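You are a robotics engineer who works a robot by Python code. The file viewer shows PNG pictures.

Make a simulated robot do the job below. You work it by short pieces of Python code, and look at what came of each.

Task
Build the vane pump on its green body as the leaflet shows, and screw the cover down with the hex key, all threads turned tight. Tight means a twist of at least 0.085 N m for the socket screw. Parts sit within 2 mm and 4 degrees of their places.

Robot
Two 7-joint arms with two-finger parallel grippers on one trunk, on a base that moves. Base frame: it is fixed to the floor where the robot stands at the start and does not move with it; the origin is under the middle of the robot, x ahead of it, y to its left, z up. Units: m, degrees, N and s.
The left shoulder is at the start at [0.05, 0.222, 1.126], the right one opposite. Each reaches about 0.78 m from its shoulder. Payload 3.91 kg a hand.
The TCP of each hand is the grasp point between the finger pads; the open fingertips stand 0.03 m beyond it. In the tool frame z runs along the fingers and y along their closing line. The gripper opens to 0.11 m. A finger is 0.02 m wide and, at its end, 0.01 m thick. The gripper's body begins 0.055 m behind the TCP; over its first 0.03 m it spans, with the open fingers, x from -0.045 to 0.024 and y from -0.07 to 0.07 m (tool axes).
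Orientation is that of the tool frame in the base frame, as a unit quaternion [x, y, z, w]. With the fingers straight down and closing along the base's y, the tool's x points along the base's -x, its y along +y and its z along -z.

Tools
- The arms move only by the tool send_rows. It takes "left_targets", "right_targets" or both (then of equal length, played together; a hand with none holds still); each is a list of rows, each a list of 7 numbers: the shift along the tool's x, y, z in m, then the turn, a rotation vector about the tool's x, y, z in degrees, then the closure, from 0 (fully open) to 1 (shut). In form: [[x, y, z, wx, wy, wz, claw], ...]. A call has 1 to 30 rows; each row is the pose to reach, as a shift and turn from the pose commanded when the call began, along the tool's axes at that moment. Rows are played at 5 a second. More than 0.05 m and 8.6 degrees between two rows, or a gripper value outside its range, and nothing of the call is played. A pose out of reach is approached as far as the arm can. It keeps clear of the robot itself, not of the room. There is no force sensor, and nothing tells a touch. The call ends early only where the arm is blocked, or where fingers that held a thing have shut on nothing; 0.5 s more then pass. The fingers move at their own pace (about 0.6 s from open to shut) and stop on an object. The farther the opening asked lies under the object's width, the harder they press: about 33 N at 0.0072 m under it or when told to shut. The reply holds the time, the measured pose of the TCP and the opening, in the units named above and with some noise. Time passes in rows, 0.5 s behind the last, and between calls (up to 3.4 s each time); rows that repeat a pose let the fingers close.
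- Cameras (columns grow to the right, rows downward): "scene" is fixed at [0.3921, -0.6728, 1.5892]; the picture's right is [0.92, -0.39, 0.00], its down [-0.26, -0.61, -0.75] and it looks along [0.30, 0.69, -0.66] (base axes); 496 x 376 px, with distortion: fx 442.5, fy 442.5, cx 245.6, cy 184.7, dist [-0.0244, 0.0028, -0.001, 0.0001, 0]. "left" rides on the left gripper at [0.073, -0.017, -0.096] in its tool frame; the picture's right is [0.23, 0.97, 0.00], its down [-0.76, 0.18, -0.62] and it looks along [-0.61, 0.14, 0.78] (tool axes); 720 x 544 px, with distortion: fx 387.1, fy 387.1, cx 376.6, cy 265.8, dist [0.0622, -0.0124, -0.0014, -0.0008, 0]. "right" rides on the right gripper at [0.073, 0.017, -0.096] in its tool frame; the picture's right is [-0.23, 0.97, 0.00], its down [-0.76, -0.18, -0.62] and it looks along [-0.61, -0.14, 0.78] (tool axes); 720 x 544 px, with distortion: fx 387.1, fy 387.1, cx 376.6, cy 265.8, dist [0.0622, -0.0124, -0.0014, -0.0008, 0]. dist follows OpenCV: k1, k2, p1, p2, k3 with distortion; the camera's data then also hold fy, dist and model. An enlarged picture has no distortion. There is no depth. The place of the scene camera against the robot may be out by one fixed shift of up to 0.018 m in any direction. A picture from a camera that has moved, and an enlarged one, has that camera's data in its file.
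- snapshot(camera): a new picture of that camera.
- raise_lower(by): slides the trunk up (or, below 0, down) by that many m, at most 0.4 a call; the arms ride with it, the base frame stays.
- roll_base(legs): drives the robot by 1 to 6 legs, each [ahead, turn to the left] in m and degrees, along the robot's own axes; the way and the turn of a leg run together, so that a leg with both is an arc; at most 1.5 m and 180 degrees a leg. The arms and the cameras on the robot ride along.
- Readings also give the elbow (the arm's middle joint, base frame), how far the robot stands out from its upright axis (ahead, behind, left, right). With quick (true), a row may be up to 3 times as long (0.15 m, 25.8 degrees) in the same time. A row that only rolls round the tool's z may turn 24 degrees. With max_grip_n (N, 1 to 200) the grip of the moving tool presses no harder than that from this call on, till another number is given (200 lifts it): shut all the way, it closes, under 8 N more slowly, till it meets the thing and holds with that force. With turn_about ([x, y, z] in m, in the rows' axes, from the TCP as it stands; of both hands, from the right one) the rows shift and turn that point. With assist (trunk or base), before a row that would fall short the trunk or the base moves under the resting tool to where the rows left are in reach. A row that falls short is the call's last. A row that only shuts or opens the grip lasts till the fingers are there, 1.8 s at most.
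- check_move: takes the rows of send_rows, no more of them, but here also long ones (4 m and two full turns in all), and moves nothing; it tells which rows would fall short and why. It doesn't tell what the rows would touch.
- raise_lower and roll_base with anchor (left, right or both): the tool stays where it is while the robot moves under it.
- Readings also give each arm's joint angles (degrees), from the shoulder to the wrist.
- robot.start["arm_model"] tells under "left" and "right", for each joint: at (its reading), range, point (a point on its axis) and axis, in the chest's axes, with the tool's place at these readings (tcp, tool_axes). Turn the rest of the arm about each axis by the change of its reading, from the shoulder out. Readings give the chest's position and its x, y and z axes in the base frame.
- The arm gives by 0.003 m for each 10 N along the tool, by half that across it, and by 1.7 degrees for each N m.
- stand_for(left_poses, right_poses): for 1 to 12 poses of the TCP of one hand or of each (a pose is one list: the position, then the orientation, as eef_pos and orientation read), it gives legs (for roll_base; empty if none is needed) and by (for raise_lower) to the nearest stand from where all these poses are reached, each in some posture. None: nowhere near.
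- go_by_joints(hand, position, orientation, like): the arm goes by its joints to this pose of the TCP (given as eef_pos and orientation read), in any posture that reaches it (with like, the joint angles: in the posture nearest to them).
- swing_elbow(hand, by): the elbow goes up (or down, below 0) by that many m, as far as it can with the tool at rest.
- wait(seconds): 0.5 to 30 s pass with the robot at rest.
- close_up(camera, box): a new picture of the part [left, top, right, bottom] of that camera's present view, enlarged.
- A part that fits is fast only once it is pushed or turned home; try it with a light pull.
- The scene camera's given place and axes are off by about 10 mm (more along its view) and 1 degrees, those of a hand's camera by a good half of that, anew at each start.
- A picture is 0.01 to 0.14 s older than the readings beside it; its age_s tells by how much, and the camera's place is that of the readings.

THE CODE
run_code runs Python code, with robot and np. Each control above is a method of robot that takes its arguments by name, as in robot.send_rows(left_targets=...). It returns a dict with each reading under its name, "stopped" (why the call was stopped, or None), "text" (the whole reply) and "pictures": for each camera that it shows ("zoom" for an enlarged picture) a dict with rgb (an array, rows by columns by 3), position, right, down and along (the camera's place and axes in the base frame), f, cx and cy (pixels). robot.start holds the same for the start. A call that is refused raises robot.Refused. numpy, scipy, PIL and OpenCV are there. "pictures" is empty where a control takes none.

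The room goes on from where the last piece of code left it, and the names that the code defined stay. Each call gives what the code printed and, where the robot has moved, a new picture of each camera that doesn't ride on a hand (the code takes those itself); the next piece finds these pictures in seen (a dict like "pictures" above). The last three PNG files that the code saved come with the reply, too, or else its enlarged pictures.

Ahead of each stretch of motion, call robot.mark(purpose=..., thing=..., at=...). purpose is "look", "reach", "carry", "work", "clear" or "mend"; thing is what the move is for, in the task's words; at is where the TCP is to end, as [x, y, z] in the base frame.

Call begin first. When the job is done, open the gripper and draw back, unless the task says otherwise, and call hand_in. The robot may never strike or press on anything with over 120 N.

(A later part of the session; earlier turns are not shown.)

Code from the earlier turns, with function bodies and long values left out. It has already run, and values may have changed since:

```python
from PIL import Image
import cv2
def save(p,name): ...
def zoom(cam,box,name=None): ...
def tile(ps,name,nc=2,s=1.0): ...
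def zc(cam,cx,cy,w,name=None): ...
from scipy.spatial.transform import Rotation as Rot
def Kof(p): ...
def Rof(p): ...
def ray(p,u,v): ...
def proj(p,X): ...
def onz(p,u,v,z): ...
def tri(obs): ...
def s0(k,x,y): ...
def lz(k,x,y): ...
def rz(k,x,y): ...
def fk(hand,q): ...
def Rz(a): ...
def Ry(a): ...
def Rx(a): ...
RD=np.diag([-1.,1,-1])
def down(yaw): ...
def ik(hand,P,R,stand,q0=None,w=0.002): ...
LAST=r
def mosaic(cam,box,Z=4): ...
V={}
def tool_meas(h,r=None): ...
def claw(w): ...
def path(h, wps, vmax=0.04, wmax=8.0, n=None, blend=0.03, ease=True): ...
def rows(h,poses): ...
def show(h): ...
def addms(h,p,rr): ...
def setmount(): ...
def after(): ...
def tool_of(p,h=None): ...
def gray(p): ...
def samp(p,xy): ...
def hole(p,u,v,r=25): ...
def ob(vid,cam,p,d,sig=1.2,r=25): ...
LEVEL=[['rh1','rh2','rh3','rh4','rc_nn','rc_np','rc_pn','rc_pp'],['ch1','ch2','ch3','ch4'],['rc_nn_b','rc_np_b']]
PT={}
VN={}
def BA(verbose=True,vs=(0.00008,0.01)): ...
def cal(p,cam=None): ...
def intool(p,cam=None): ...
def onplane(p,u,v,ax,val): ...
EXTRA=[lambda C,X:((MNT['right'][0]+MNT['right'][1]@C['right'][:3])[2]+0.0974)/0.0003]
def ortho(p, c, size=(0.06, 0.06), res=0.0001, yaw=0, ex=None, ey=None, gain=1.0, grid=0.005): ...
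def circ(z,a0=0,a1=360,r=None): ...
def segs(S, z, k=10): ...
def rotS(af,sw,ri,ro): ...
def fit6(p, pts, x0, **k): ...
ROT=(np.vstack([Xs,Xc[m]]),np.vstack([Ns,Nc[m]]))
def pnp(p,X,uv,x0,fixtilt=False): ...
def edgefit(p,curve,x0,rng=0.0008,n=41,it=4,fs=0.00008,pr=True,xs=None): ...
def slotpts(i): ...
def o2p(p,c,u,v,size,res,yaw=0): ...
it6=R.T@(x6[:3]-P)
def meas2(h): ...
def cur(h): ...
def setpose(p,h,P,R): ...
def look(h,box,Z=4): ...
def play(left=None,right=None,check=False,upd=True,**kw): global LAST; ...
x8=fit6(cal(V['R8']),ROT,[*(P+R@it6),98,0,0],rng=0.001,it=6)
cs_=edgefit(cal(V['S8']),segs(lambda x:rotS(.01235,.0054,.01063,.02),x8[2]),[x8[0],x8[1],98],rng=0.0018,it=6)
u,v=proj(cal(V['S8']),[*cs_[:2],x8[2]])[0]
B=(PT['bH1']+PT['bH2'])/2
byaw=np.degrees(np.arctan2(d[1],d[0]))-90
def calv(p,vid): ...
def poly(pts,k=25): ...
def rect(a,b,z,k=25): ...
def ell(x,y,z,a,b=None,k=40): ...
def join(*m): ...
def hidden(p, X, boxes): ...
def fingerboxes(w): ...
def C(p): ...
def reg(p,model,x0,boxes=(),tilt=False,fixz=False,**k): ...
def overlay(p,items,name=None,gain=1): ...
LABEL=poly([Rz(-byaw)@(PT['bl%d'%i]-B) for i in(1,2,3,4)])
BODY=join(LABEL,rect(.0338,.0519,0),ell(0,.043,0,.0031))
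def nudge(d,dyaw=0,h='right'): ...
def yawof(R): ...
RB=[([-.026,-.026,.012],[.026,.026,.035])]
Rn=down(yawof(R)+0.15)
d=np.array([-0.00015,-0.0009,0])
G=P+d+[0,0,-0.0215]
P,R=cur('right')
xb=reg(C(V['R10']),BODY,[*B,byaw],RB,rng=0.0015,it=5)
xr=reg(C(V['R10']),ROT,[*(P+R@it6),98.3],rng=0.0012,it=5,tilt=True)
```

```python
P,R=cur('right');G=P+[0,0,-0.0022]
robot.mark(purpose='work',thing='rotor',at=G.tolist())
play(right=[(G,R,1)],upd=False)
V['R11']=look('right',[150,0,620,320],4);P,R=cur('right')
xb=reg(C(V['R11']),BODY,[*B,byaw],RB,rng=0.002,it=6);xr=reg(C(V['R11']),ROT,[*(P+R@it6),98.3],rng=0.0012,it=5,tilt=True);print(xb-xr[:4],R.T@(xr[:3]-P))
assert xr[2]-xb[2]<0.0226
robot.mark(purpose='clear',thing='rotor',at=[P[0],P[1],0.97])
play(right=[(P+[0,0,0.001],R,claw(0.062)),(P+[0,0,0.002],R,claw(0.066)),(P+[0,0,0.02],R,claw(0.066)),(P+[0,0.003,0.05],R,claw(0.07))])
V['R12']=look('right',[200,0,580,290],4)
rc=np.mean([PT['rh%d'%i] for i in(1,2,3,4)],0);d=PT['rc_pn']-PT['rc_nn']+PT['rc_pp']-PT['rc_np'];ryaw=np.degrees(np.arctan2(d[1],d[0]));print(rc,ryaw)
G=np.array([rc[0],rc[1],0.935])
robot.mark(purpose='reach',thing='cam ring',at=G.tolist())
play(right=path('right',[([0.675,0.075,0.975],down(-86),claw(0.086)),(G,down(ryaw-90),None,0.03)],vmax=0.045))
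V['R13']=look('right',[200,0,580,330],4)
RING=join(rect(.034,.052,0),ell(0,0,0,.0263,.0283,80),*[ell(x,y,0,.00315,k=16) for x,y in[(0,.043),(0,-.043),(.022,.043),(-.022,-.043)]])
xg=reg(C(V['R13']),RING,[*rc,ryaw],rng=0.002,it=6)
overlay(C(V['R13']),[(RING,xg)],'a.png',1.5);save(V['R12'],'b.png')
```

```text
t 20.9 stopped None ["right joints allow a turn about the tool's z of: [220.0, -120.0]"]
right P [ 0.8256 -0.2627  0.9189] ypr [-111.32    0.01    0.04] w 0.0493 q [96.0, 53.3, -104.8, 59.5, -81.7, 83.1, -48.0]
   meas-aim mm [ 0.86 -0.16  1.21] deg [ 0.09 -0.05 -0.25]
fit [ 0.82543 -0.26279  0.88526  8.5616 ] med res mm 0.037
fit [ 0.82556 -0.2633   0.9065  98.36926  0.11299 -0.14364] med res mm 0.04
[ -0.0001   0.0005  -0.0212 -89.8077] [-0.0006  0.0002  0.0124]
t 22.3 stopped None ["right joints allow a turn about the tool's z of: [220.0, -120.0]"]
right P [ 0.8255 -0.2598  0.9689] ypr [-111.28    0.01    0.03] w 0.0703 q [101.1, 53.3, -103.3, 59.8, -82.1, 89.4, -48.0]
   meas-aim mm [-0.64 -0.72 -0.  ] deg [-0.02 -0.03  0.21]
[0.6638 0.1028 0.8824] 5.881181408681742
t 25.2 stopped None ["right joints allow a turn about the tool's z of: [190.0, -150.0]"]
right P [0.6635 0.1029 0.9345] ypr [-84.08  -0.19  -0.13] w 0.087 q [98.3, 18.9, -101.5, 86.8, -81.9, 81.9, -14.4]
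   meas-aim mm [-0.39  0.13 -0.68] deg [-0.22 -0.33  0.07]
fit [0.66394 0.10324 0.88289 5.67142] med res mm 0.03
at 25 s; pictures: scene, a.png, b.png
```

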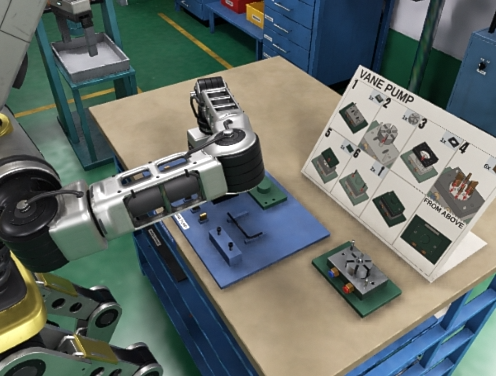

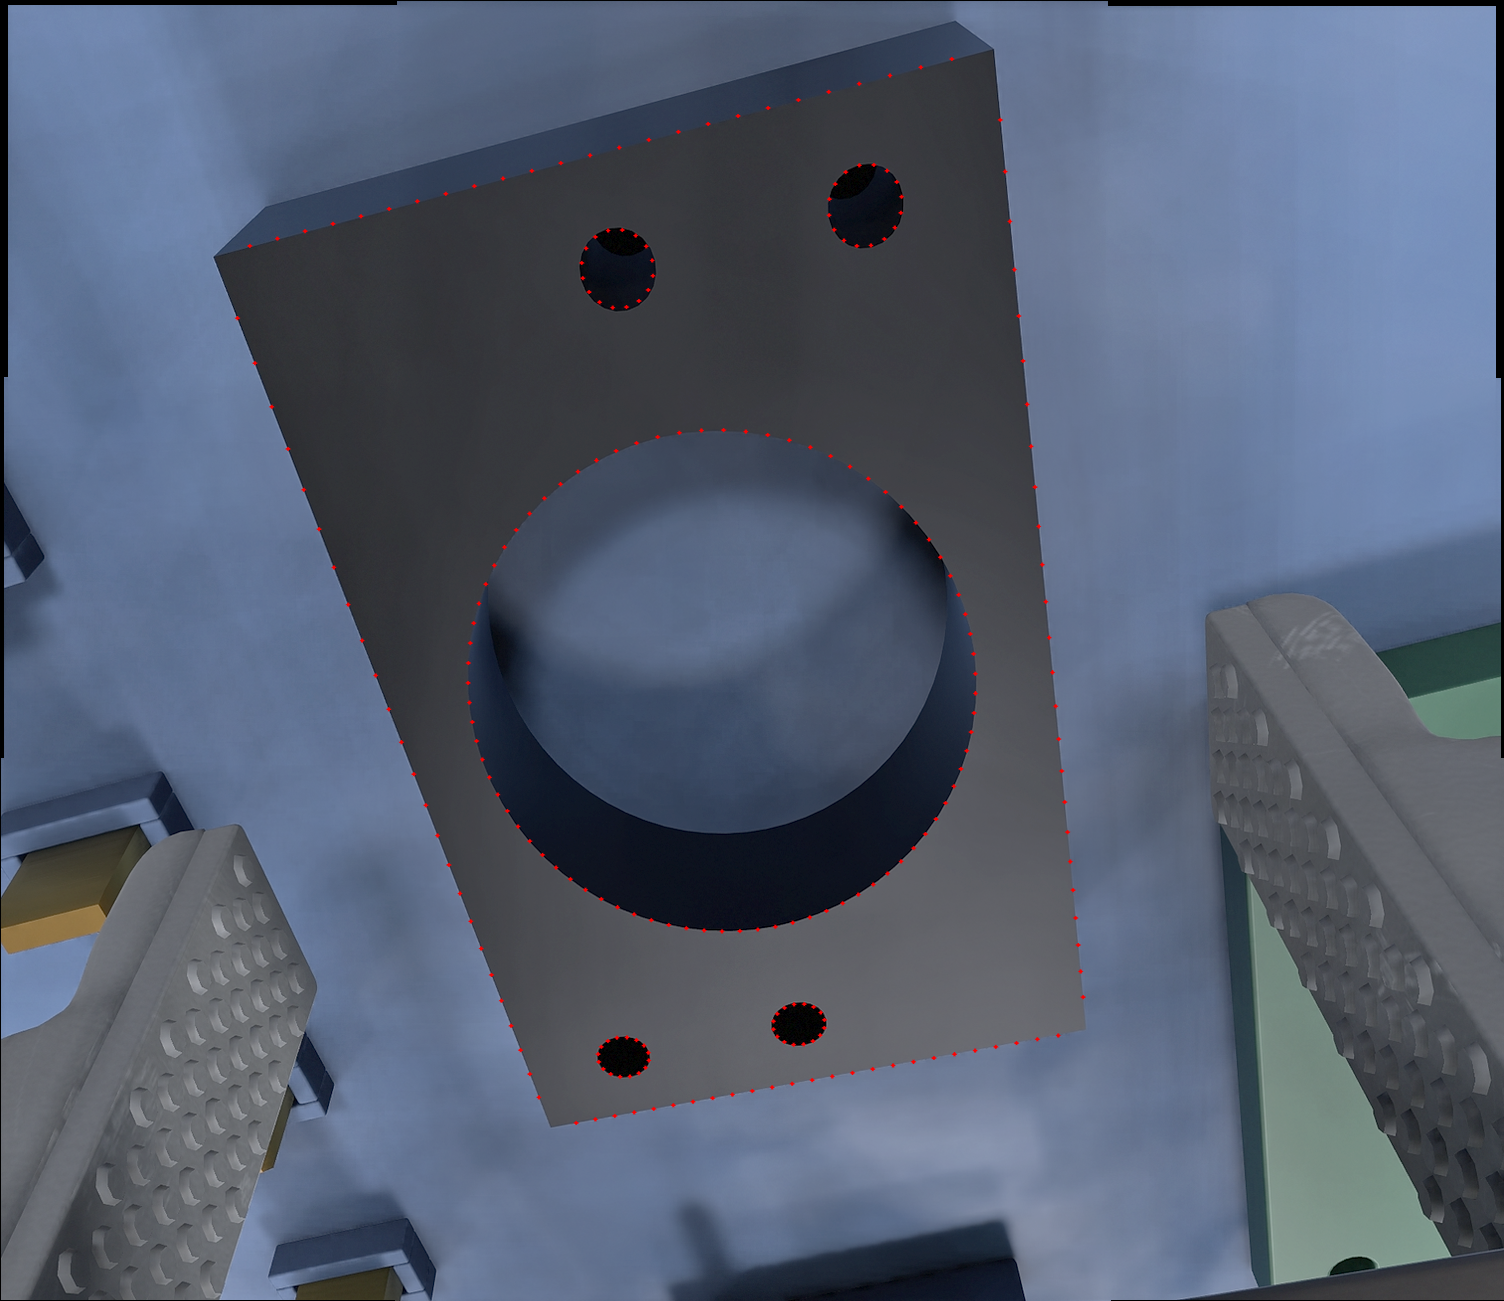

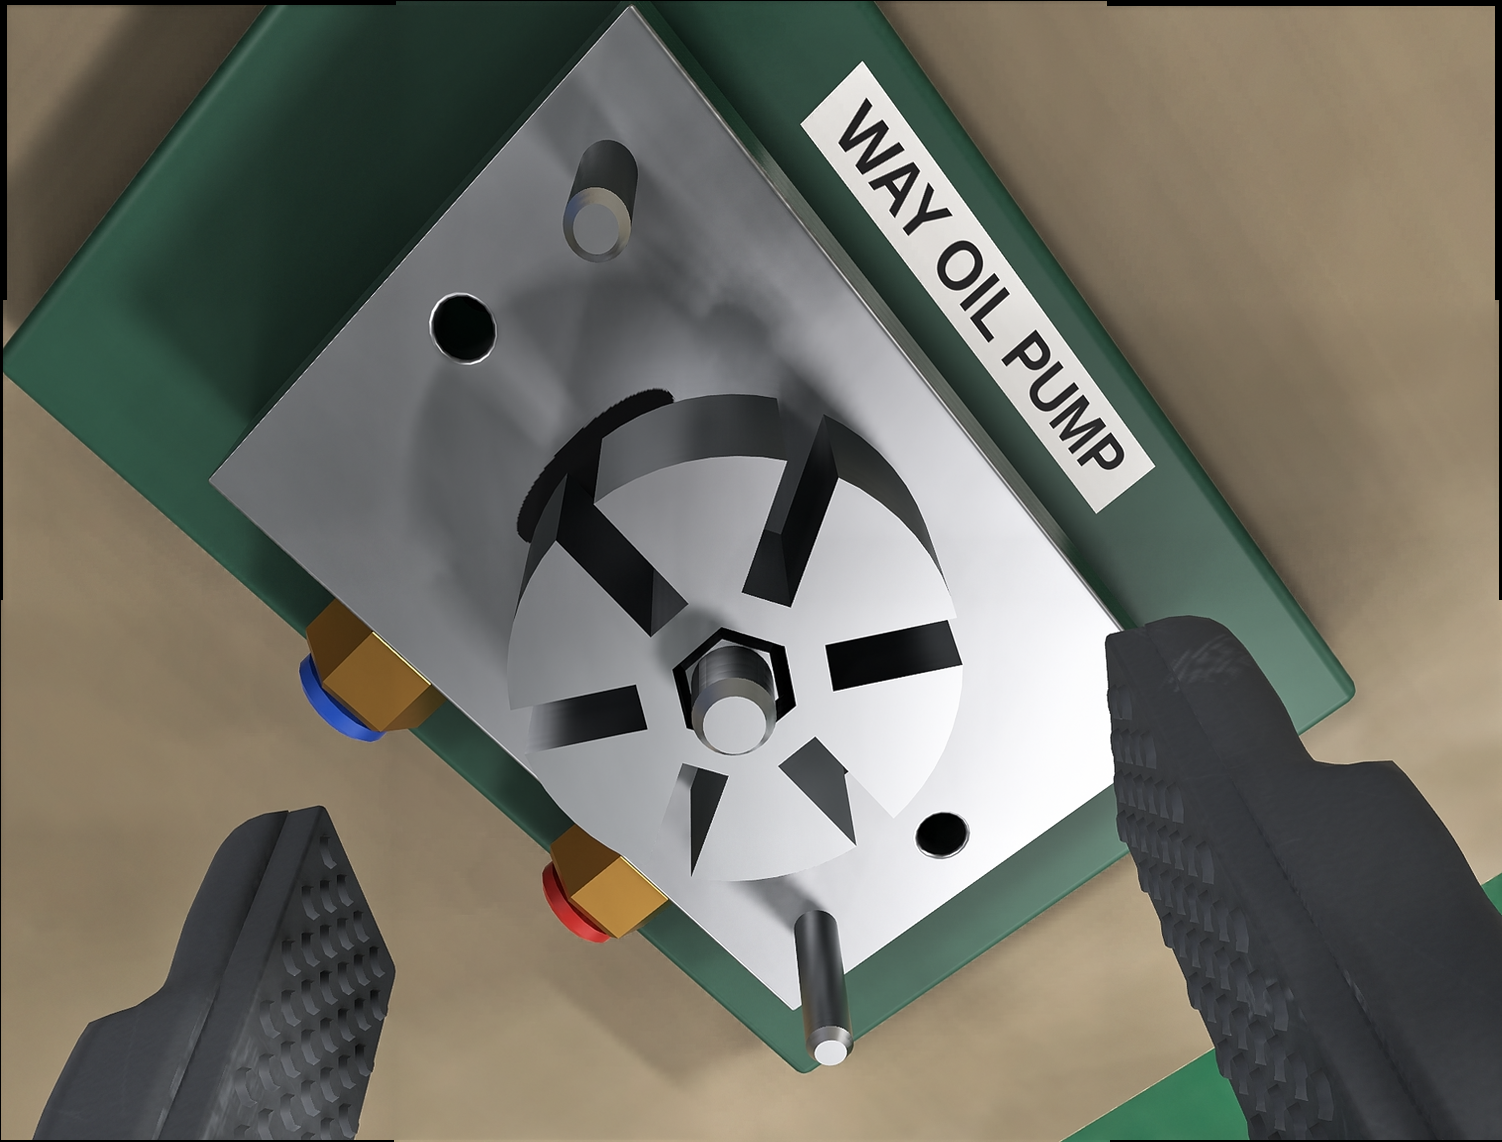

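```python
V['S13']=look('scene',[305,232,408,322],6)
for k in('S1','S13'): reg(C(V[k]),join(rect(.0338,.0519,0),ell(0,.043,0,.0031),ell(0,-.043,0,.0031)),[*B,byaw],fixz=True)
ob('R12','right',V['R12'],dict(bH1=(463,328),bH2=(942,834.5),bp1=(596,229),bp2=(830,1052),bs=(734,725),bc_np=(208,480),bc_nn=(794,1010),bc_pp=(631,5),bl1=(801,124),bl2=(863,61),bl3=(1155,467),bl4=(1096,513)))
ob('R9','right',V['R9'],dict(bH1=(616,403),bp1=(760,303),bp2=(1039,1202),bc_np=(332,572),bc_pp=(804,34),bl1=(1002,164),bl2=(1072,93),bl3=(1401,540),bl4=(1337,591)))
ob('R13','right',V['R13'],dict(rc_np=(214,257),rc_pp=(994,49),rc_nn=(551,1127),rc_pn=(1086,1029),rc_np_b=(266,207),rh3=(798,1024),rh4=(623,1057)),r=40)
EXTRA=EXTRA[:1]+[lambda C_,X:np.r_[((X['bH1']+X['bH2'])/2-X['bs'])[:2],((X['bp1']+X['bp2'])/2-X['bs'])[:2],X['bp1'][2]-X['bp2'][2]]/0.00003]
BA('b',vs=(0.0005,0.1))
B=(PT['bH1']+PT['bH2'])/2;d=PT['bH1']-PT['bH2'];byaw=np.degrees(np.arctan2(d[1],d[0]))-90;print(B,byaw)
for k in PT:
    if k[0]=='b': print(k,(Rz(-byaw)@(PT[k]-B)*1000).round(2))
LABEL=poly([Rz(-byaw)@(PT['bl%d'%i]-B) for i in(1,2,3,4)])
BODY=join(LABEL,rect(.0339,.0519,0),ell(0,.043,0,.0031))
xg=reg(C(V['R13']),RING,[*rc,ryaw],rng=0.002,it=6)
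G=np.array([xg[0],xg[1],xg[2]+0.013]);Rg=down(xg[3]-90)
robot.mark(purpose='reach',thing='cam ring',at=G.tolist())
ps=path('right',[(G,Rg,claw(0.08))],vmax=0.02);ps.append((G,Rg,1.0));play(right=ps)
assert abs(LAST['right_gripper_width']-0.0675)<0.002
V['R14']=look('right',[170,0,620,360],3);P,R=cur('right');x=reg(C(V['R14']),RING,[*(P+R@[0,0,0.013]),xg[3]],rng=0.002,it=6);x=reg(C(V['R14']),RING,x,tilt=True);itr=R.T@(x[:3]-P);print(itr)
```

```text
fit [ 0.82575 -0.26321  8.34851] med res mm 0.089
fit [ 0.82574 -0.26321  8.34981] med res mm 0.086
scene [ 9.8   6.47 -2.2 ] [0.316 0.357 0.006] sd [2.47 2.45 1.98] [0.136 0.143 0.12 ]
left [ 0.49 -2.7  -4.86] [-0.332  0.011  0.074] sd [1.23 1.14 1.05] [0.142 0.152 0.12 ]
right [-1.78  2.22 -0.01] [0.232 0.151 0.295] sd [0.79 0.61 0.52] [0.097 0.102 0.104]
bH1 [ 0.8195 -0.2203  0.8867] [0.68 0.6  0.77]
bH2 [ 0.8319 -0.3054  0.8867] [0.65 0.7  0.77]
bc_nn [ 0.7998 -0.3191  0.8867] [0.61 0.68 0.77]
bc_np [ 0.785  -0.2164  0.8867] [0.62 0.57 0.77]
bc_pn [ 0.8665 -0.3095  0.8867] [0.72 0.76 0.77]
bc_pp [ 0.8517 -0.2069  0.8867] [0.76 0.63 0.77]
bl1 [ 0.8595 -0.2279  0.8646] [0.75 0.65 0.92]
bl2 [ 0.8684 -0.2266  0.8646] [0.77 0.66 0.92]
bl3 [ 0.8769 -0.2861  0.8646] [0.75 0.76 0.92]
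bl4 [ 0.8681 -0.2873  0.8646] [0.73 0.75 0.92]
bp1 [ 0.8414 -0.2172  0.9147] [0.73 0.62 0.7 ]
bp2 [ 0.81   -0.3085  0.9147] [0.61 0.68 0.7 ]
bs [ 0.8257 -0.2629  0.9178] [0.65 0.63 0.7 ]
rms 0.34830306744434647 []
[ 0.8257 -0.2629  0.8867] 8.271214033740947
bH1 [-0.   43.02 -0.  ]
bH2 [ -0.   -43.02   0.  ]
bc_nn [-33.74 -51.9   -0.  ]
bc_np [-33.62  51.85  -0.01]
bc_pn [ 33.64 -51.99  -0.01]
bc_pp [33.8  51.68 -0.01]
bp1 [22.09 42.95 27.99]
bs [ 0.    0.   31.06]
bl1 [ 38.51  29.78 -22.06]
bl2 [ 47.47  29.74 -22.06]
bl3 [ 47.34 -30.34 -22.06]
bl4 [ 38.48 -30.31 -22.06]
bp2 [-22.09 -42.95  27.99]
fit [0.66391 0.10321 0.8829  5.68581] med res mm 0.03
t 27.1 stopped None ["right joints allow a turn about the tool's z of: [190.0, -150.0]"]
right P [0.6643 0.1029 0.8961] ypr [-84.37   0.04  -0.02] w 0.0679 q [94.4, 18.4, -103.4, 85.8, -84.8, 78.4, -14.0]
   meas-aim mm [ 0.96 -0.61  0.55] deg [-0.07  0.11 -0.14]
fit [0.6645  0.10269 0.88274 5.8749 ] med res mm 0.024
fit [0.66451 0.1027  0.88277 5.85114 0.08163 0.14347] med res mm 0.019
[-0.0003  0.0002  0.0134]
at 27 s; pictures: scene, 217_zoom.png, 218_zoom.png, 219_zoom.png
```

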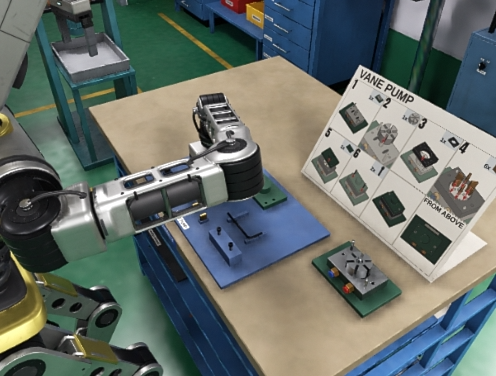

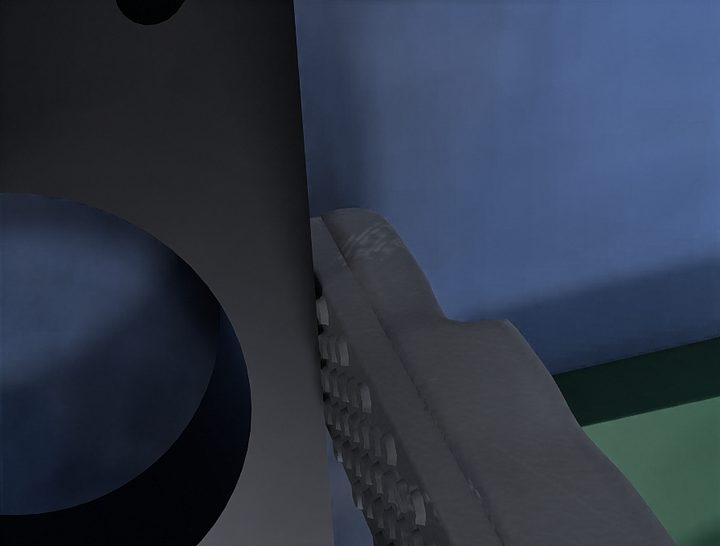

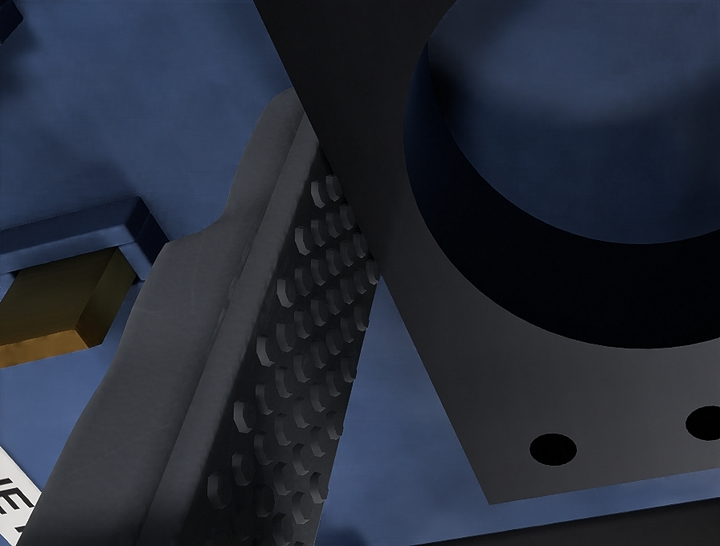

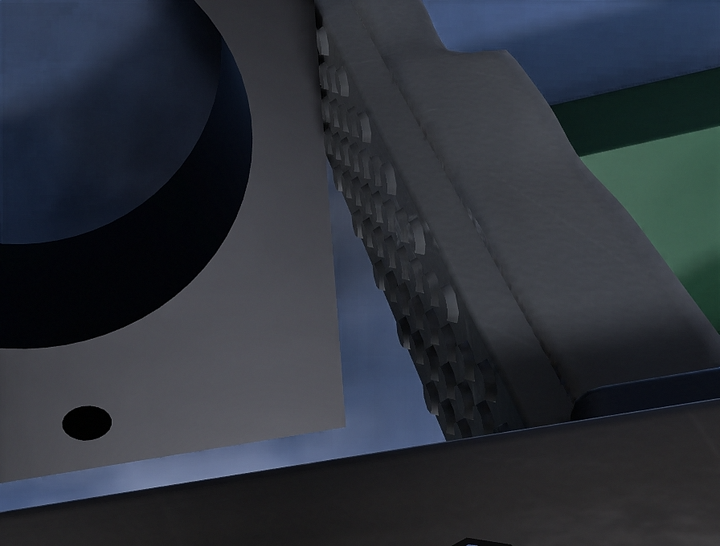

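```python
assert abs(LAST['right_gripper_width']-0.0675)<0.002
P,R=cur('right');Rg=down(byaw-90);G=np.array([B[0],B[1],B[2]+0.022+0.028+0.005])-Rg@itr
robot.mark(purpose='carry',thing='cam ring',at=G.tolist())
play(right=path('right',[(P+[0,0,0.045],R,None,0.022),([0.70,0.03,0.968],R),(G+[-0.004,0.012,0.014],Rg),(G,Rg,None,0.012)],vmax=0.035))
V['R15']=look('right',[130,0,680,360],3);P,R=cur('right')
RGB=[([-.053,-.035,.012],[.053,.035,.036])]
xr=reg(C(V['R15']),RING,[*(P+R@itr),byaw],rng=0.001,it=5,tilt=True);print(R.T@(xr[:3]-P))
xb=reg(C(V['R15']),BODY,[*B,byaw],RGB,rng=0.002,it=6);print(xb-xr[:4])
overlay(C(V['R15']),[(BODY,xb),(RING,xr)],'a.png',1.3);V['S15']=look('scene',[315,220,400,305],6);tile([V['S15']],'b.png',1,1.6)
```

```text
t 31.4 stopped None ["right joints allow a turn about the tool's z of: [250.0, -90.0]"]
right P [ 0.8258 -0.2615  0.9544] ypr [-81.7    0.15   0.17] w 0.0679 q [99.6, 53.5, -103.5, 59.7, -81.8, 87.9, -77.8]
   meas-aim mm [ 0.36  1.56 -0.92] deg [0.28 0.25 0.05]
fit [ 0.82594 -0.26164  0.94098  8.51998  0.21756  0.30121] med res mm 0.017
[-0.0003  0.0002  0.0134]
code18:15: RuntimeWarning: invalid value encountered in divide
  D.append((q['position'],pl,np.linalg.norm(E-q['position'],axis=1),np.clip(m[:,0]/np.percentile(m,50),0,1)))
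Traceback (most recent call last):
  File "code31", line 8, in <module>
    xb=reg(C(V['R15']),BODY,[*B,byaw],RGB,rng=0.002,it=6);print(xb-xr[:4])
  File "code27", line 27, in reg
    return edgefit(p,lambda x:(X@Rz(x[3]).T+x[:3],N@Rz(x[3]).T),x0[:4],**k)
  File "code18", line 18, in edgefit
    so=least_squares(f,x,loss='cauchy',x_scale='jac',f_scale=max(1,3-k));x=so.x;rng=max(rng*0.7,min(rng,0.0004))
ValueError: Residuals are not finite in the initial point.
at 31 s; pictures: scene, 230_zoom.png, 231_zoom.png, 232_zoom.png
```

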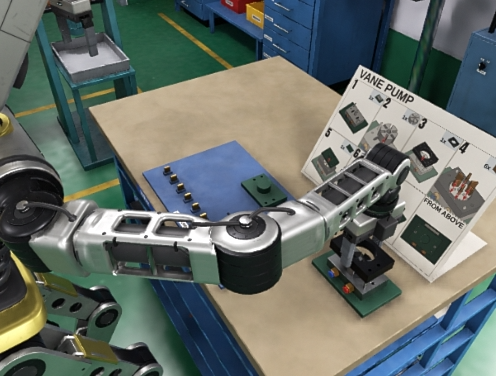

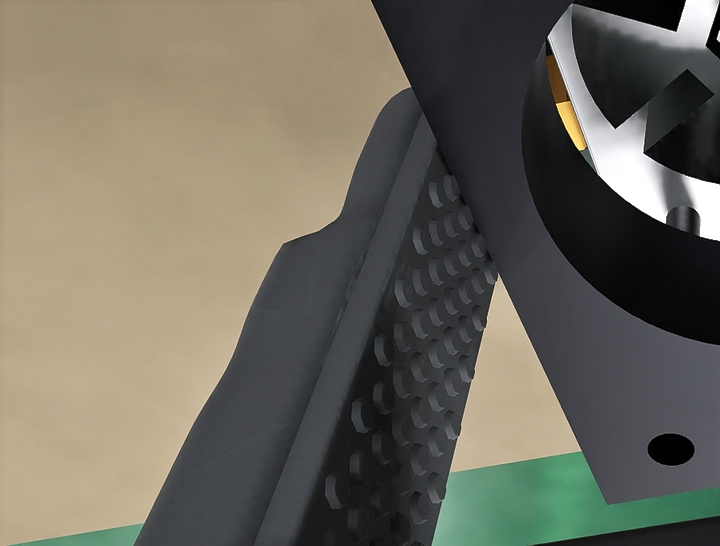

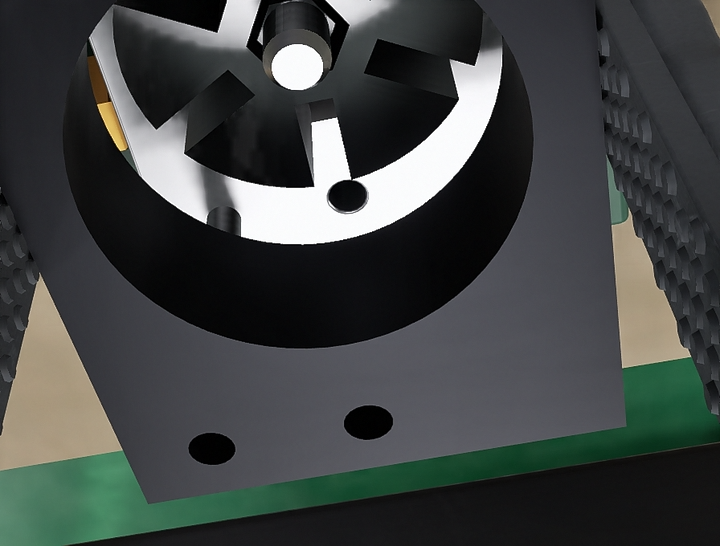

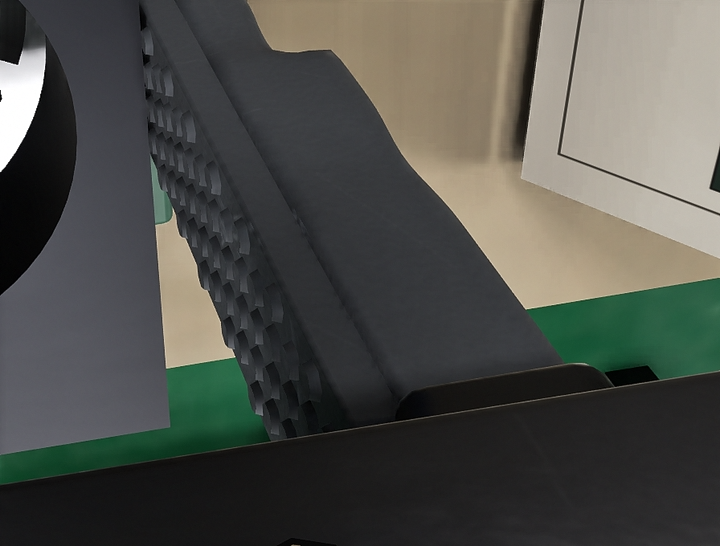

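```python
p=C(V['R15'])
print('shaft',edgefit(p,circ(B[2]+.031),[*onz(p,*proj(p,B+[0,0,.031])[0],B[2]+.031)[:2],.003],rng=0.0012,it=6))
THRU=join(ell(0,0,.031,.003),ell(0,-.043,0,.0032))
V['S15']=look('scene',[315,220,400,305],6);s=C(V['S15'])
xs=reg(s,RING,xr[:4],fixz=True,rng=0.0015,it=6)
overlay(p,[(THRU,np.r_[B,byaw]),(ROT,np.r_[B+[0,0,.0216],byaw+90]),(RING,xr)],'a.png',1.3);tile([overlay(s,[(RING,xs)])],'b.png',1,1.8)
```

```text
fit [ 0.82616 -0.26192  0.00333] med res mm 0.01
shaft [ 0.8262 -0.2619  0.0033]
fit [ 0.82584 -0.2623   8.40382] med res mm 0.046
at 31 s; pictures: a.png, b.png
```

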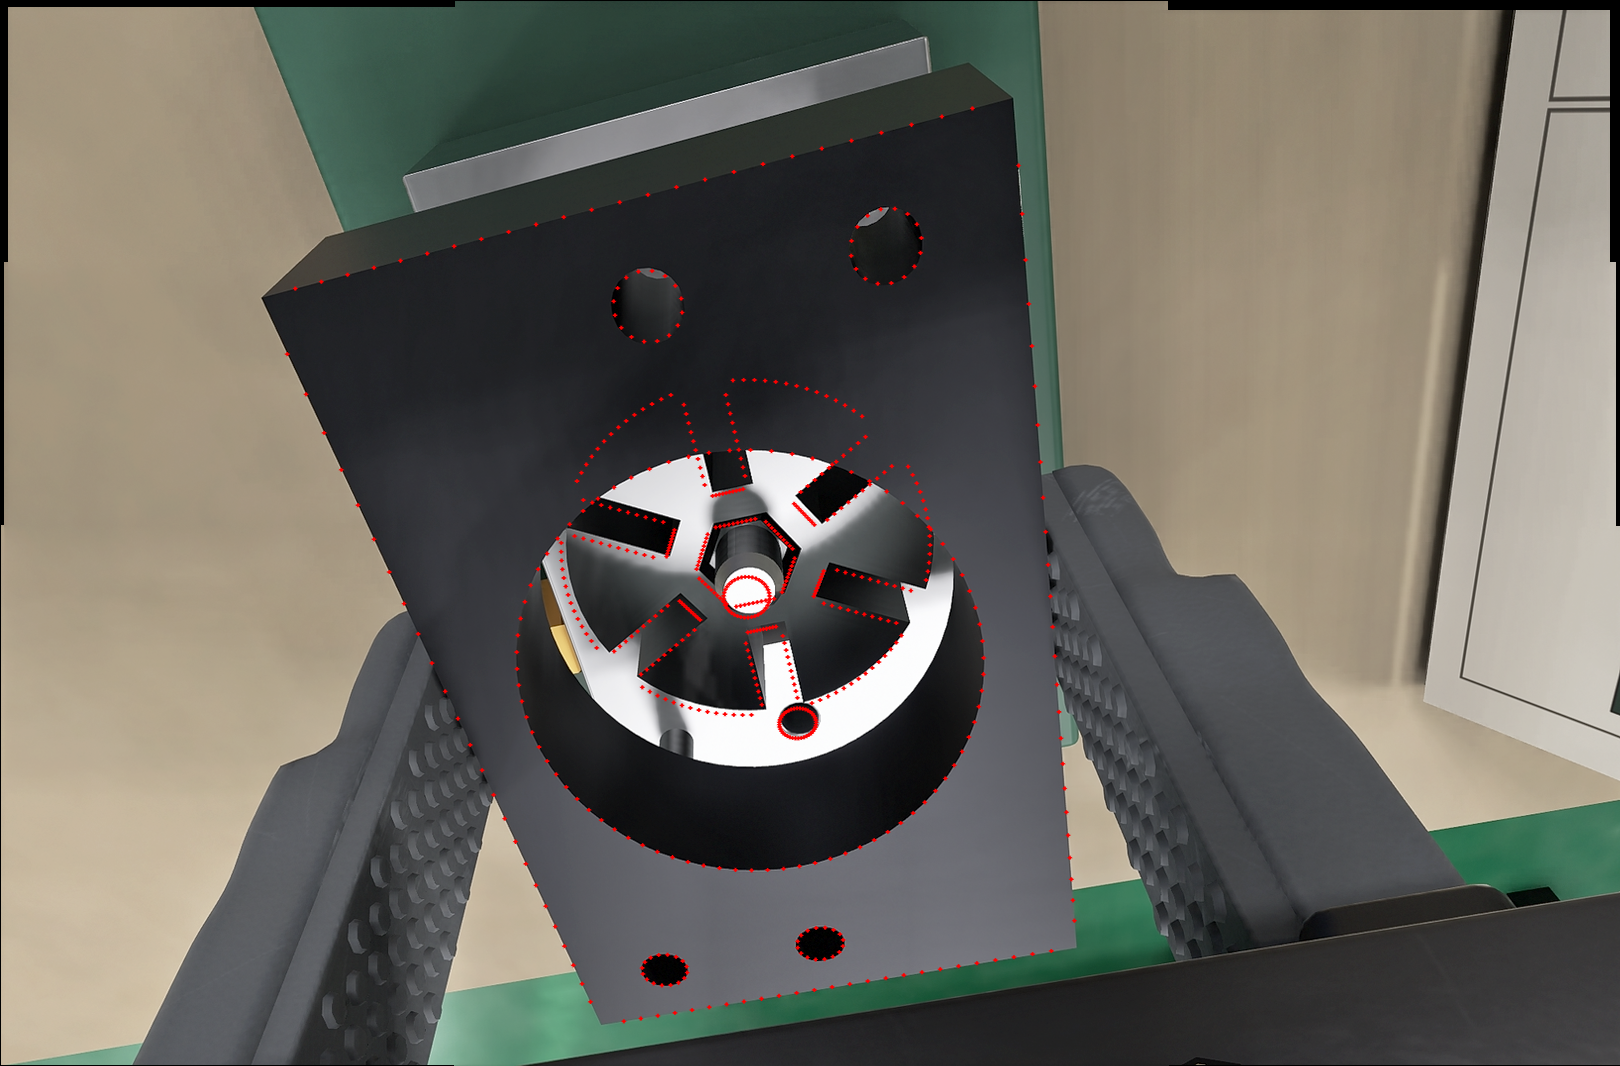

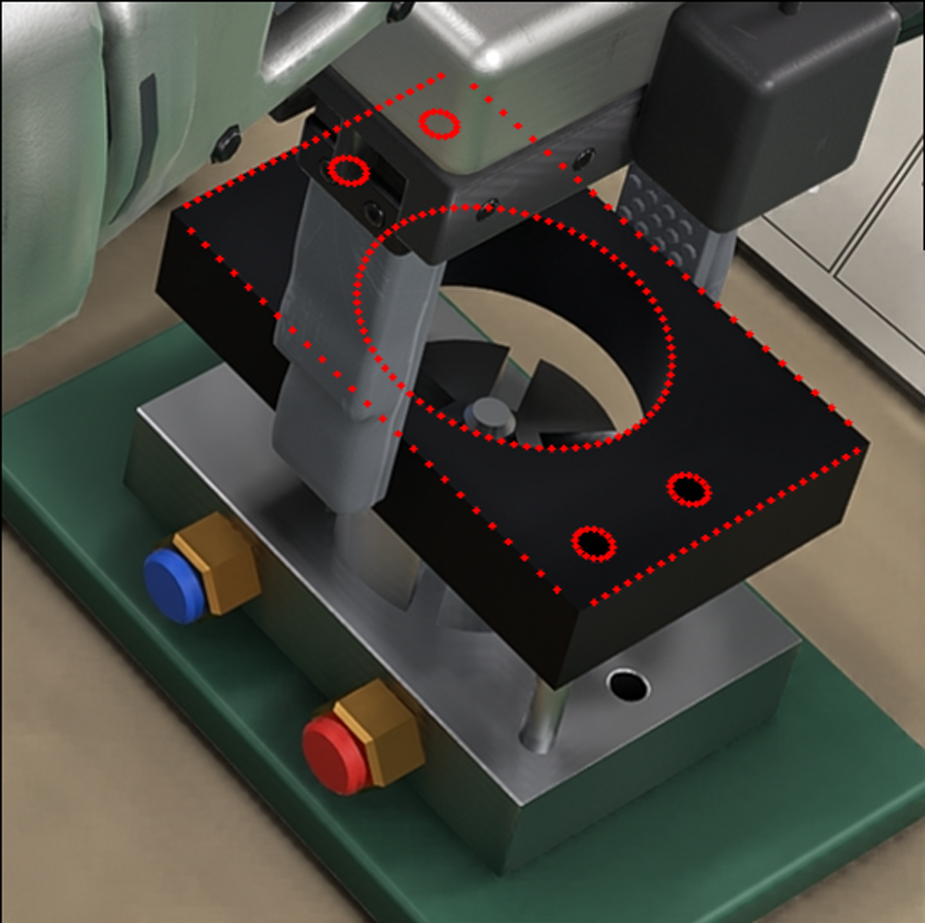

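```python
BP={k:Rz(-byaw)@(PT[k]-B) for k in PT if k[0]=='b'}
xb6=pnp(p,[BP[k] for k in('bc_np','bc_pp','bH2','bs')],[(403,176),(928,37),(798.5,719.5),tuple(proj(p,[0.82616,-0.26192,B[2]+.031])[0])],np.r_[B,byaw,0,0])
E6=lambda x:Rot.from_euler('zyx',np.r_[x[3:],0,0][:3],degrees=True).as_matrix()
rel=Rz(byaw)@E6(xb6).T@(xr[:3]+E6(xr)@[0,0,-.022]-xb6[:3]);print(rel,xr[3:]-xb6[3:])
P,R=cur('right');d=np.array([0.0001,-0.0005,0]);assert np.linalg.norm(rel[:2]+d[:2])<0.0007
Rn=Rz(-0.08)@R;G=P+d+[0,0,-0.014]
robot.mark(purpose='carry',thing='cam ring',at=G.tolist())
play(right=[(P+d+[0,0,-z],Rn,1) for z in(0.002,0.005,0.009,0.014)],upd=False)
V['R16']=look('right',[170,0,520,350],3);P,R=cur('right');p=C(V['R16'])
xr=reg(p,RING,[*(P+R@itr),byaw],rng=0.001,it=5,tilt=True);print(R.T@(xr[:3]-P))
overlay(p,[(THRU,np.r_[B,byaw]),(RING,xr)],'a.png',1.3);
```

```text
pnp [ 0.82619 -0.26211  0.88656  8.07024 -0.03218 -0.19393] rms 0.34
[-0.0003  0.0005  0.0324] [0.4497 0.2497 0.4951]
t 32.6 stopped None ["right joints allow a turn about the tool's z of: [250.0, -90.0]"]
right P [ 0.8259 -0.262   0.9404] ypr [-81.78   0.14   0.17] w 0.0679 q [98.0, 53.6, -103.8, 60.1, -82.2, 86.1, -77.2]
   meas-aim mm [-0.32 -0.12 -1.19] deg [-0.14 -0.03 -0.15]
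fit [ 0.82603 -0.26213  0.92699  8.4527   0.14928  0.3344 ] med res mm 0.02
[-0.0002  0.0002  0.0134]
at 33 s; pictures: scene, a.png
```

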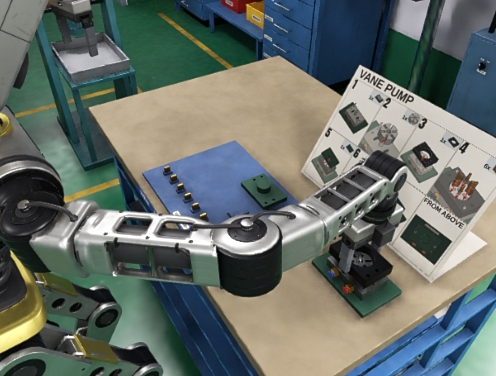

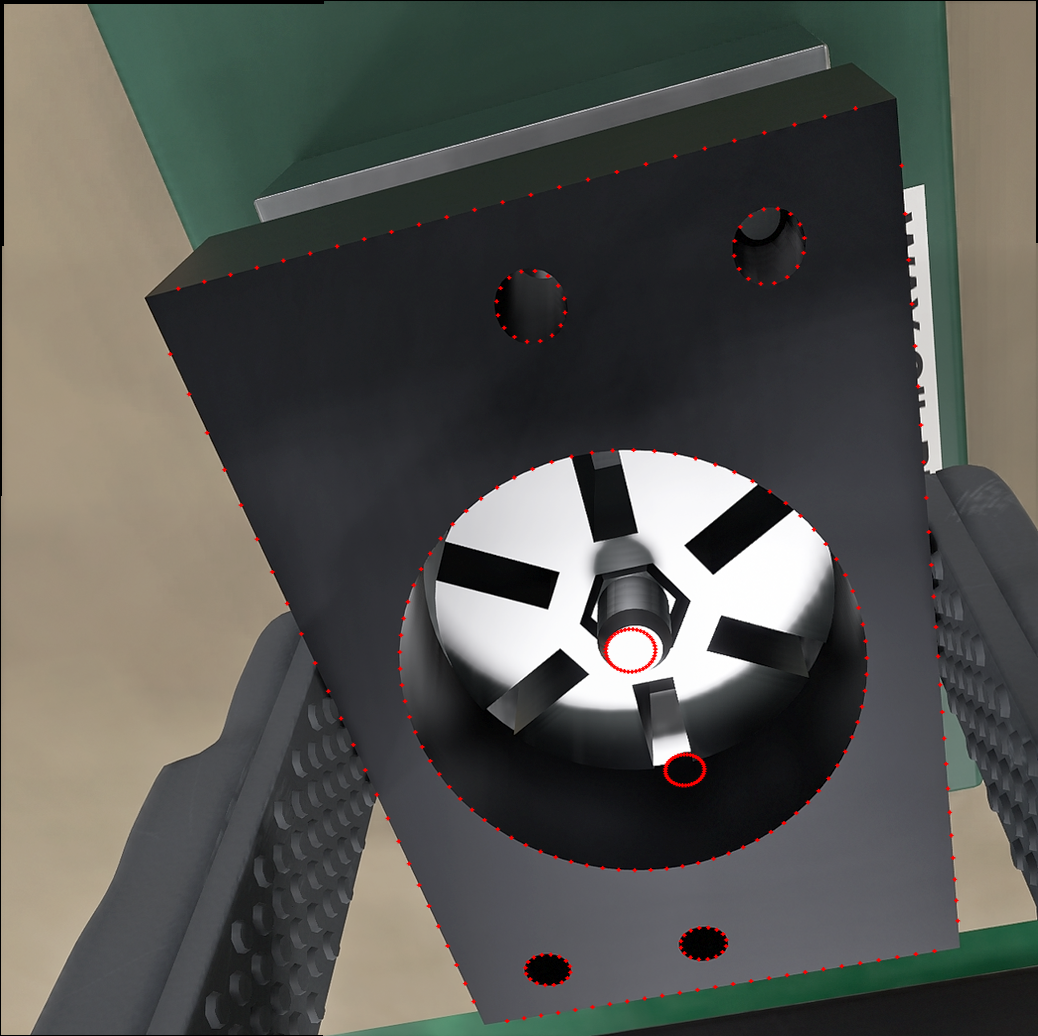

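```python
P,R=cur('right');G=P+[0,0,-0.0192]
robot.mark(purpose='carry',thing='cam ring',at=G.tolist())
play(right=[(P+[0,0,-z],R,1) for z in(0.005,0.011,0.016,0.0192)],upd=False)
V['R17']=look('right',[170,0,520,350],3);P,R=cur('right');p=C(V['R17'])
xr=reg(p,RING,[*(P+R@itr),byaw],rng=0.001,it=5);print(R.T@(xr[:3]-P))
m=np.linalg.norm(ROT[0],axis=1)>0.009;ROT2=(ROT[0][m],ROT[1][m])
xo=reg(p,ROT2,xr+[0,0,-0.0004,90],rng=0.0007);print(xo-xr)
overlay(p,[(ROT2,xo),(RING,xr)],'a.png',1.3)
VP=[onz(calv(V['R1'],'R1'),*uv,PT['v1'][2]) for uv in[(1712,386),(1530,405),(1350,424),(1174,443),(999,461),(827,479)]];print(np.array(VP),PT['v1'])
```

```text
t 33.7 stopped None ["right joints allow a turn about the tool's z of: [250.0, -90.0]"]
right P [ 0.8259 -0.262   0.9212] ypr [-81.78   0.14   0.17] w 0.0679 q [95.9, 53.5, -103.8, 60.0, -82.4, 84.0, -77.3]
   meas-aim mm [0.28 0.53 0.35] deg [-0.25 -0.01 -0.17]
fit [ 0.82601 -0.26215  0.90772  8.48113] med res mm 0.037
[-0.0003  0.0001  0.0134]
fit [ 0.82642 -0.26274  0.90698 98.19707] med res mm 0.029
[ 0.0004 -0.0006 -0.0007 89.7159]
[[0.567  0.2042 0.8821]
 [0.5726 0.1645 0.8821]
 [0.5782 0.1246 0.8821]
 [0.5839 0.0852 0.8821]
 [0.5895 0.0454 0.8821]
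 [0.595  0.0058 0.8821]] [0.567  0.2039 0.8821]
at 34 s; pictures: scene, a.png
```

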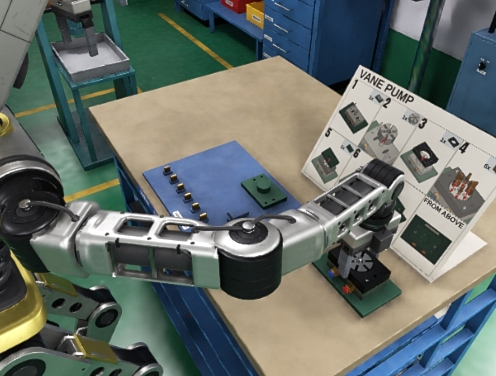

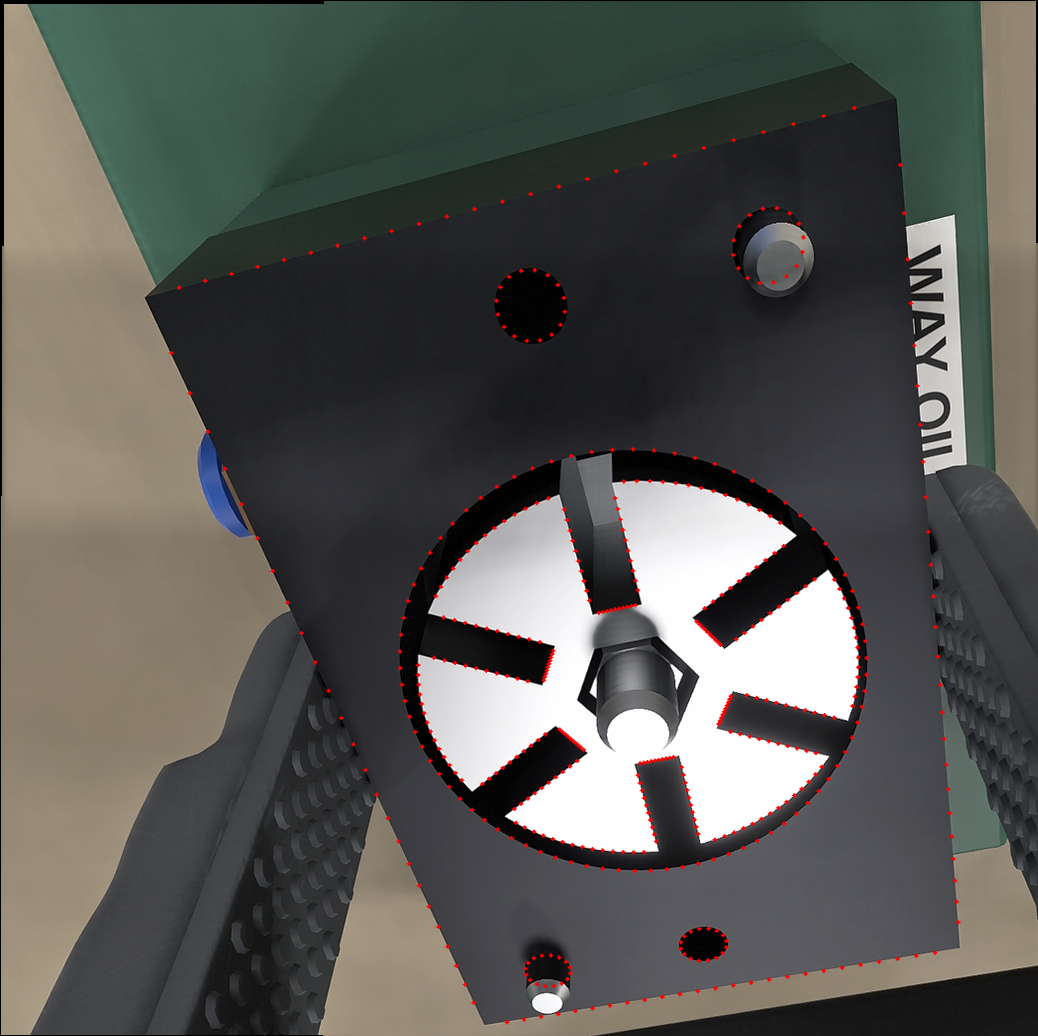

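```python
P,R=cur('right')
robot.mark(purpose='clear',thing='cam ring',at=(P+[0,0,0.04]).tolist())
play(right=[(P+[0,0,0.001],R,claw(0.08)),(P+[0,0,0.002],R,claw(0.084)),(P+[0,0,0.018],R,claw(0.084)),(P+[0,0.002,0.042],R,claw(0.084))])
V['R18']=look('right',[200,0,560,320],4);p=C(V['R18'])
xr=reg(p,RING,[*(B+[0,0,.022]),byaw],rng=0.0015,it=6);xo=reg(p,ROT2,xr+[0,0,-0.0004,90],rng=0.001);print(xo-xr)
def claw(w): return float(np.clip(1-w/0.11,0,1))
VY=8.05
G=VP[5]+[0,0,0.043]
robot.mark(purpose='reach',thing='vane',at=G.tolist())
play(right=path('right',[(G+[0.012,-0.014,0.03],down(VY-176),claw(0.026)),(G,down(VY-180),None,0.02)],vmax=0.045))
V['R19']=look('right',[320,130,440,260],6);p=C(V['R19'])
tile([V['R19'],ortho(p,VP[5],(.035,.035),5e-5,yaw=VY,gain=1.3)],'a.png')
```

```text
t 35.8 stopped None ["right joints allow a turn about the tool's z of: [250.0, -90.0]"]
right P [ 0.8259 -0.2604  0.963 ] ypr [-81.84   0.14   0.09] w 0.0839 q [99.9, 53.2, -102.5, 59.5, -82.5, 89.2, -77.4]
   meas-aim mm [-0.04 -0.89 -0.31] deg [-0.21 -0.02 -0.16]
fit [ 0.82541 -0.26174  0.90922  8.34402] med res mm 0.026
fit [ 0.82586 -0.26232  0.9084  98.16144] med res mm 0.029
[ 0.0005 -0.0006 -0.0008 89.8174]
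t 39.0 stopped None ["right joints allow a turn about the tool's z of: [90.0, -250.0]"]
right P [0.5941 0.0049 0.9246] ypr [-171.95   -0.01   -0.19] w 0.0258 q [101.9, 38.5, -105.8, 116.7, -85.4, 78.7, 83.6]
   meas-aim mm [-1.13 -0.98 -0.57] deg [-0.29 -0.01 -0.01]
at 39 s; pictures: scene, a.png
```

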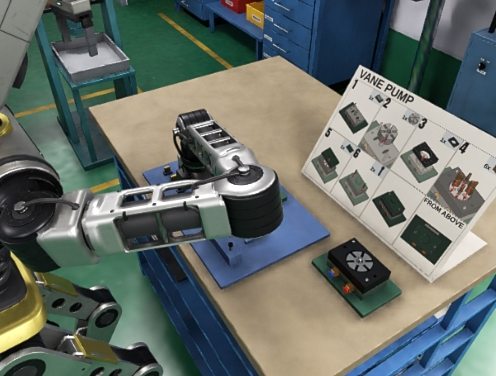

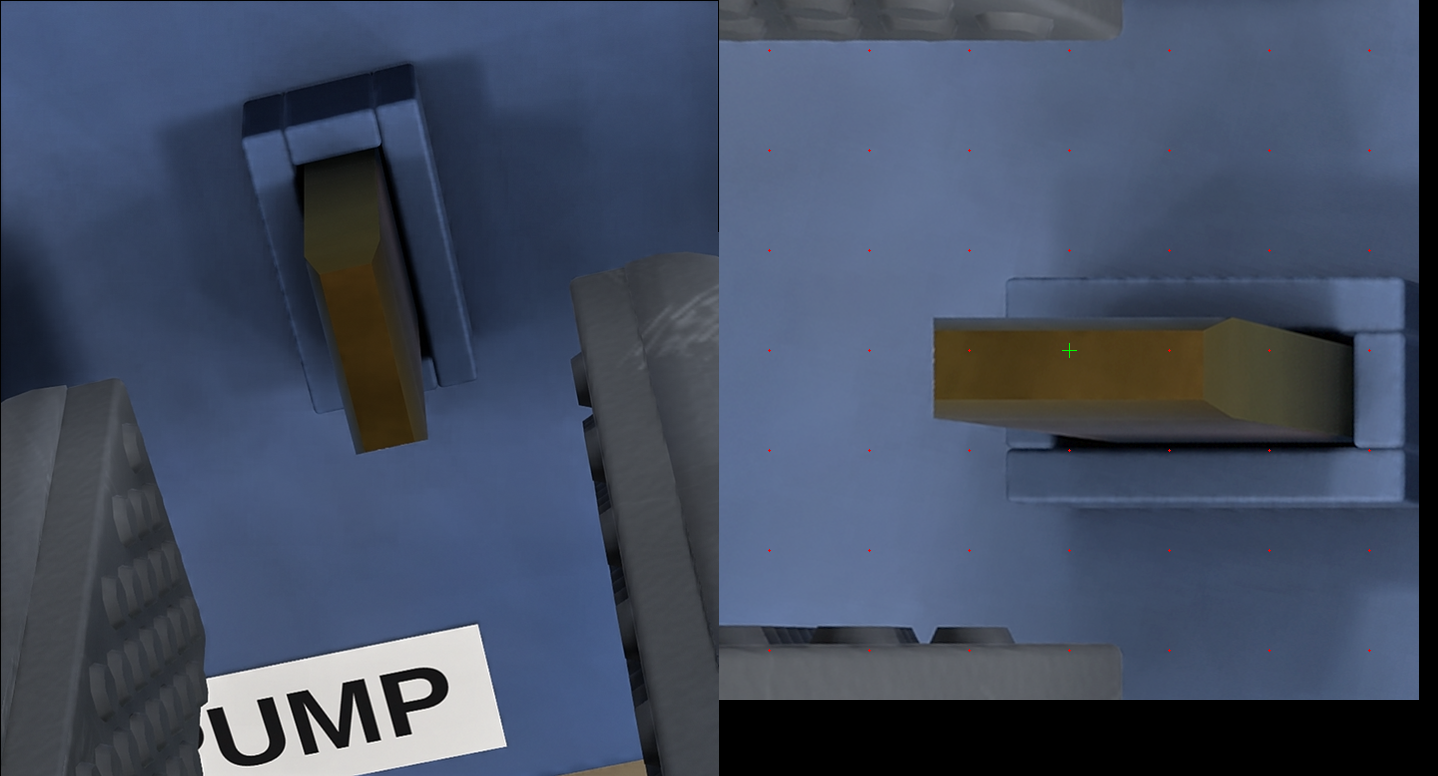

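```python
def vanefind(p,c):
    im=ortho(p,c,(.024,.014),5e-5,yaw=VY,grid=0).astype(float);s=(im[...,0]-im[...,2])/(im.sum(2)+10)
    m=s>0.12;H_,W_=m.shape;cols=np.where(m.sum(0)>35)[0];x0=cols[0]
    prof=s[:,x0+20:x0+80].mean(1);ys=np.where(prof>prof.max()*0.8)[0];yc=(ys[0]+ys[-1])/2
    print('vane top width',(ys[-1]-ys[0])*0.05)
    return np.array(c)+Rz(VY)@[(x0-W_//2)*5e-5+.00675,-(yc-H_//2)*5e-5,0]
vc=vanefind(p,VP[5]);print(vc,Rz(-VY)@(vc-VP[5]))
G=vc+[0,0,0.0225];Rg=down(VY-180)
robot.mark(purpose='reach',thing='vane',at=G.tolist())
play(right=[(G+[0,0,0.012],Rg,claw(0.022)),(G+[0,0,0.004],Rg,claw(0.018)),(G,Rg,claw(0.014)),(G,Rg,1.0)])
V['R20']=look('right',[320,130,440,260],6);p=intool(V['R20'])
tile([V['R20'],ortho(p,[0.0075,0,0.03],(.03,.04),5e-5,ex=[0,1,0],ey=[0,0,1],gain=1.5)],'a.png')
```

```text
vane top width 3.3000000000000003
[0.5952 0.005  0.8821] [ 0.0001 -0.0008  0.    ]
t 40.5 stopped None ["right joints allow a turn about the tool's z of: [100.0, -250.0]"]
right P [0.5944 0.0047 0.9043] ypr [-171.94   -0.1     0.09] w 0.0037 q [99.5, 38.5, -107.2, 116.6, -88.6, 76.5, 83.9]
   meas-aim mm [-1.64 -0.66 -0.68] deg [ 0.23 -0.25  0.02]
at 41 s; pictures: scene, a.png
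```

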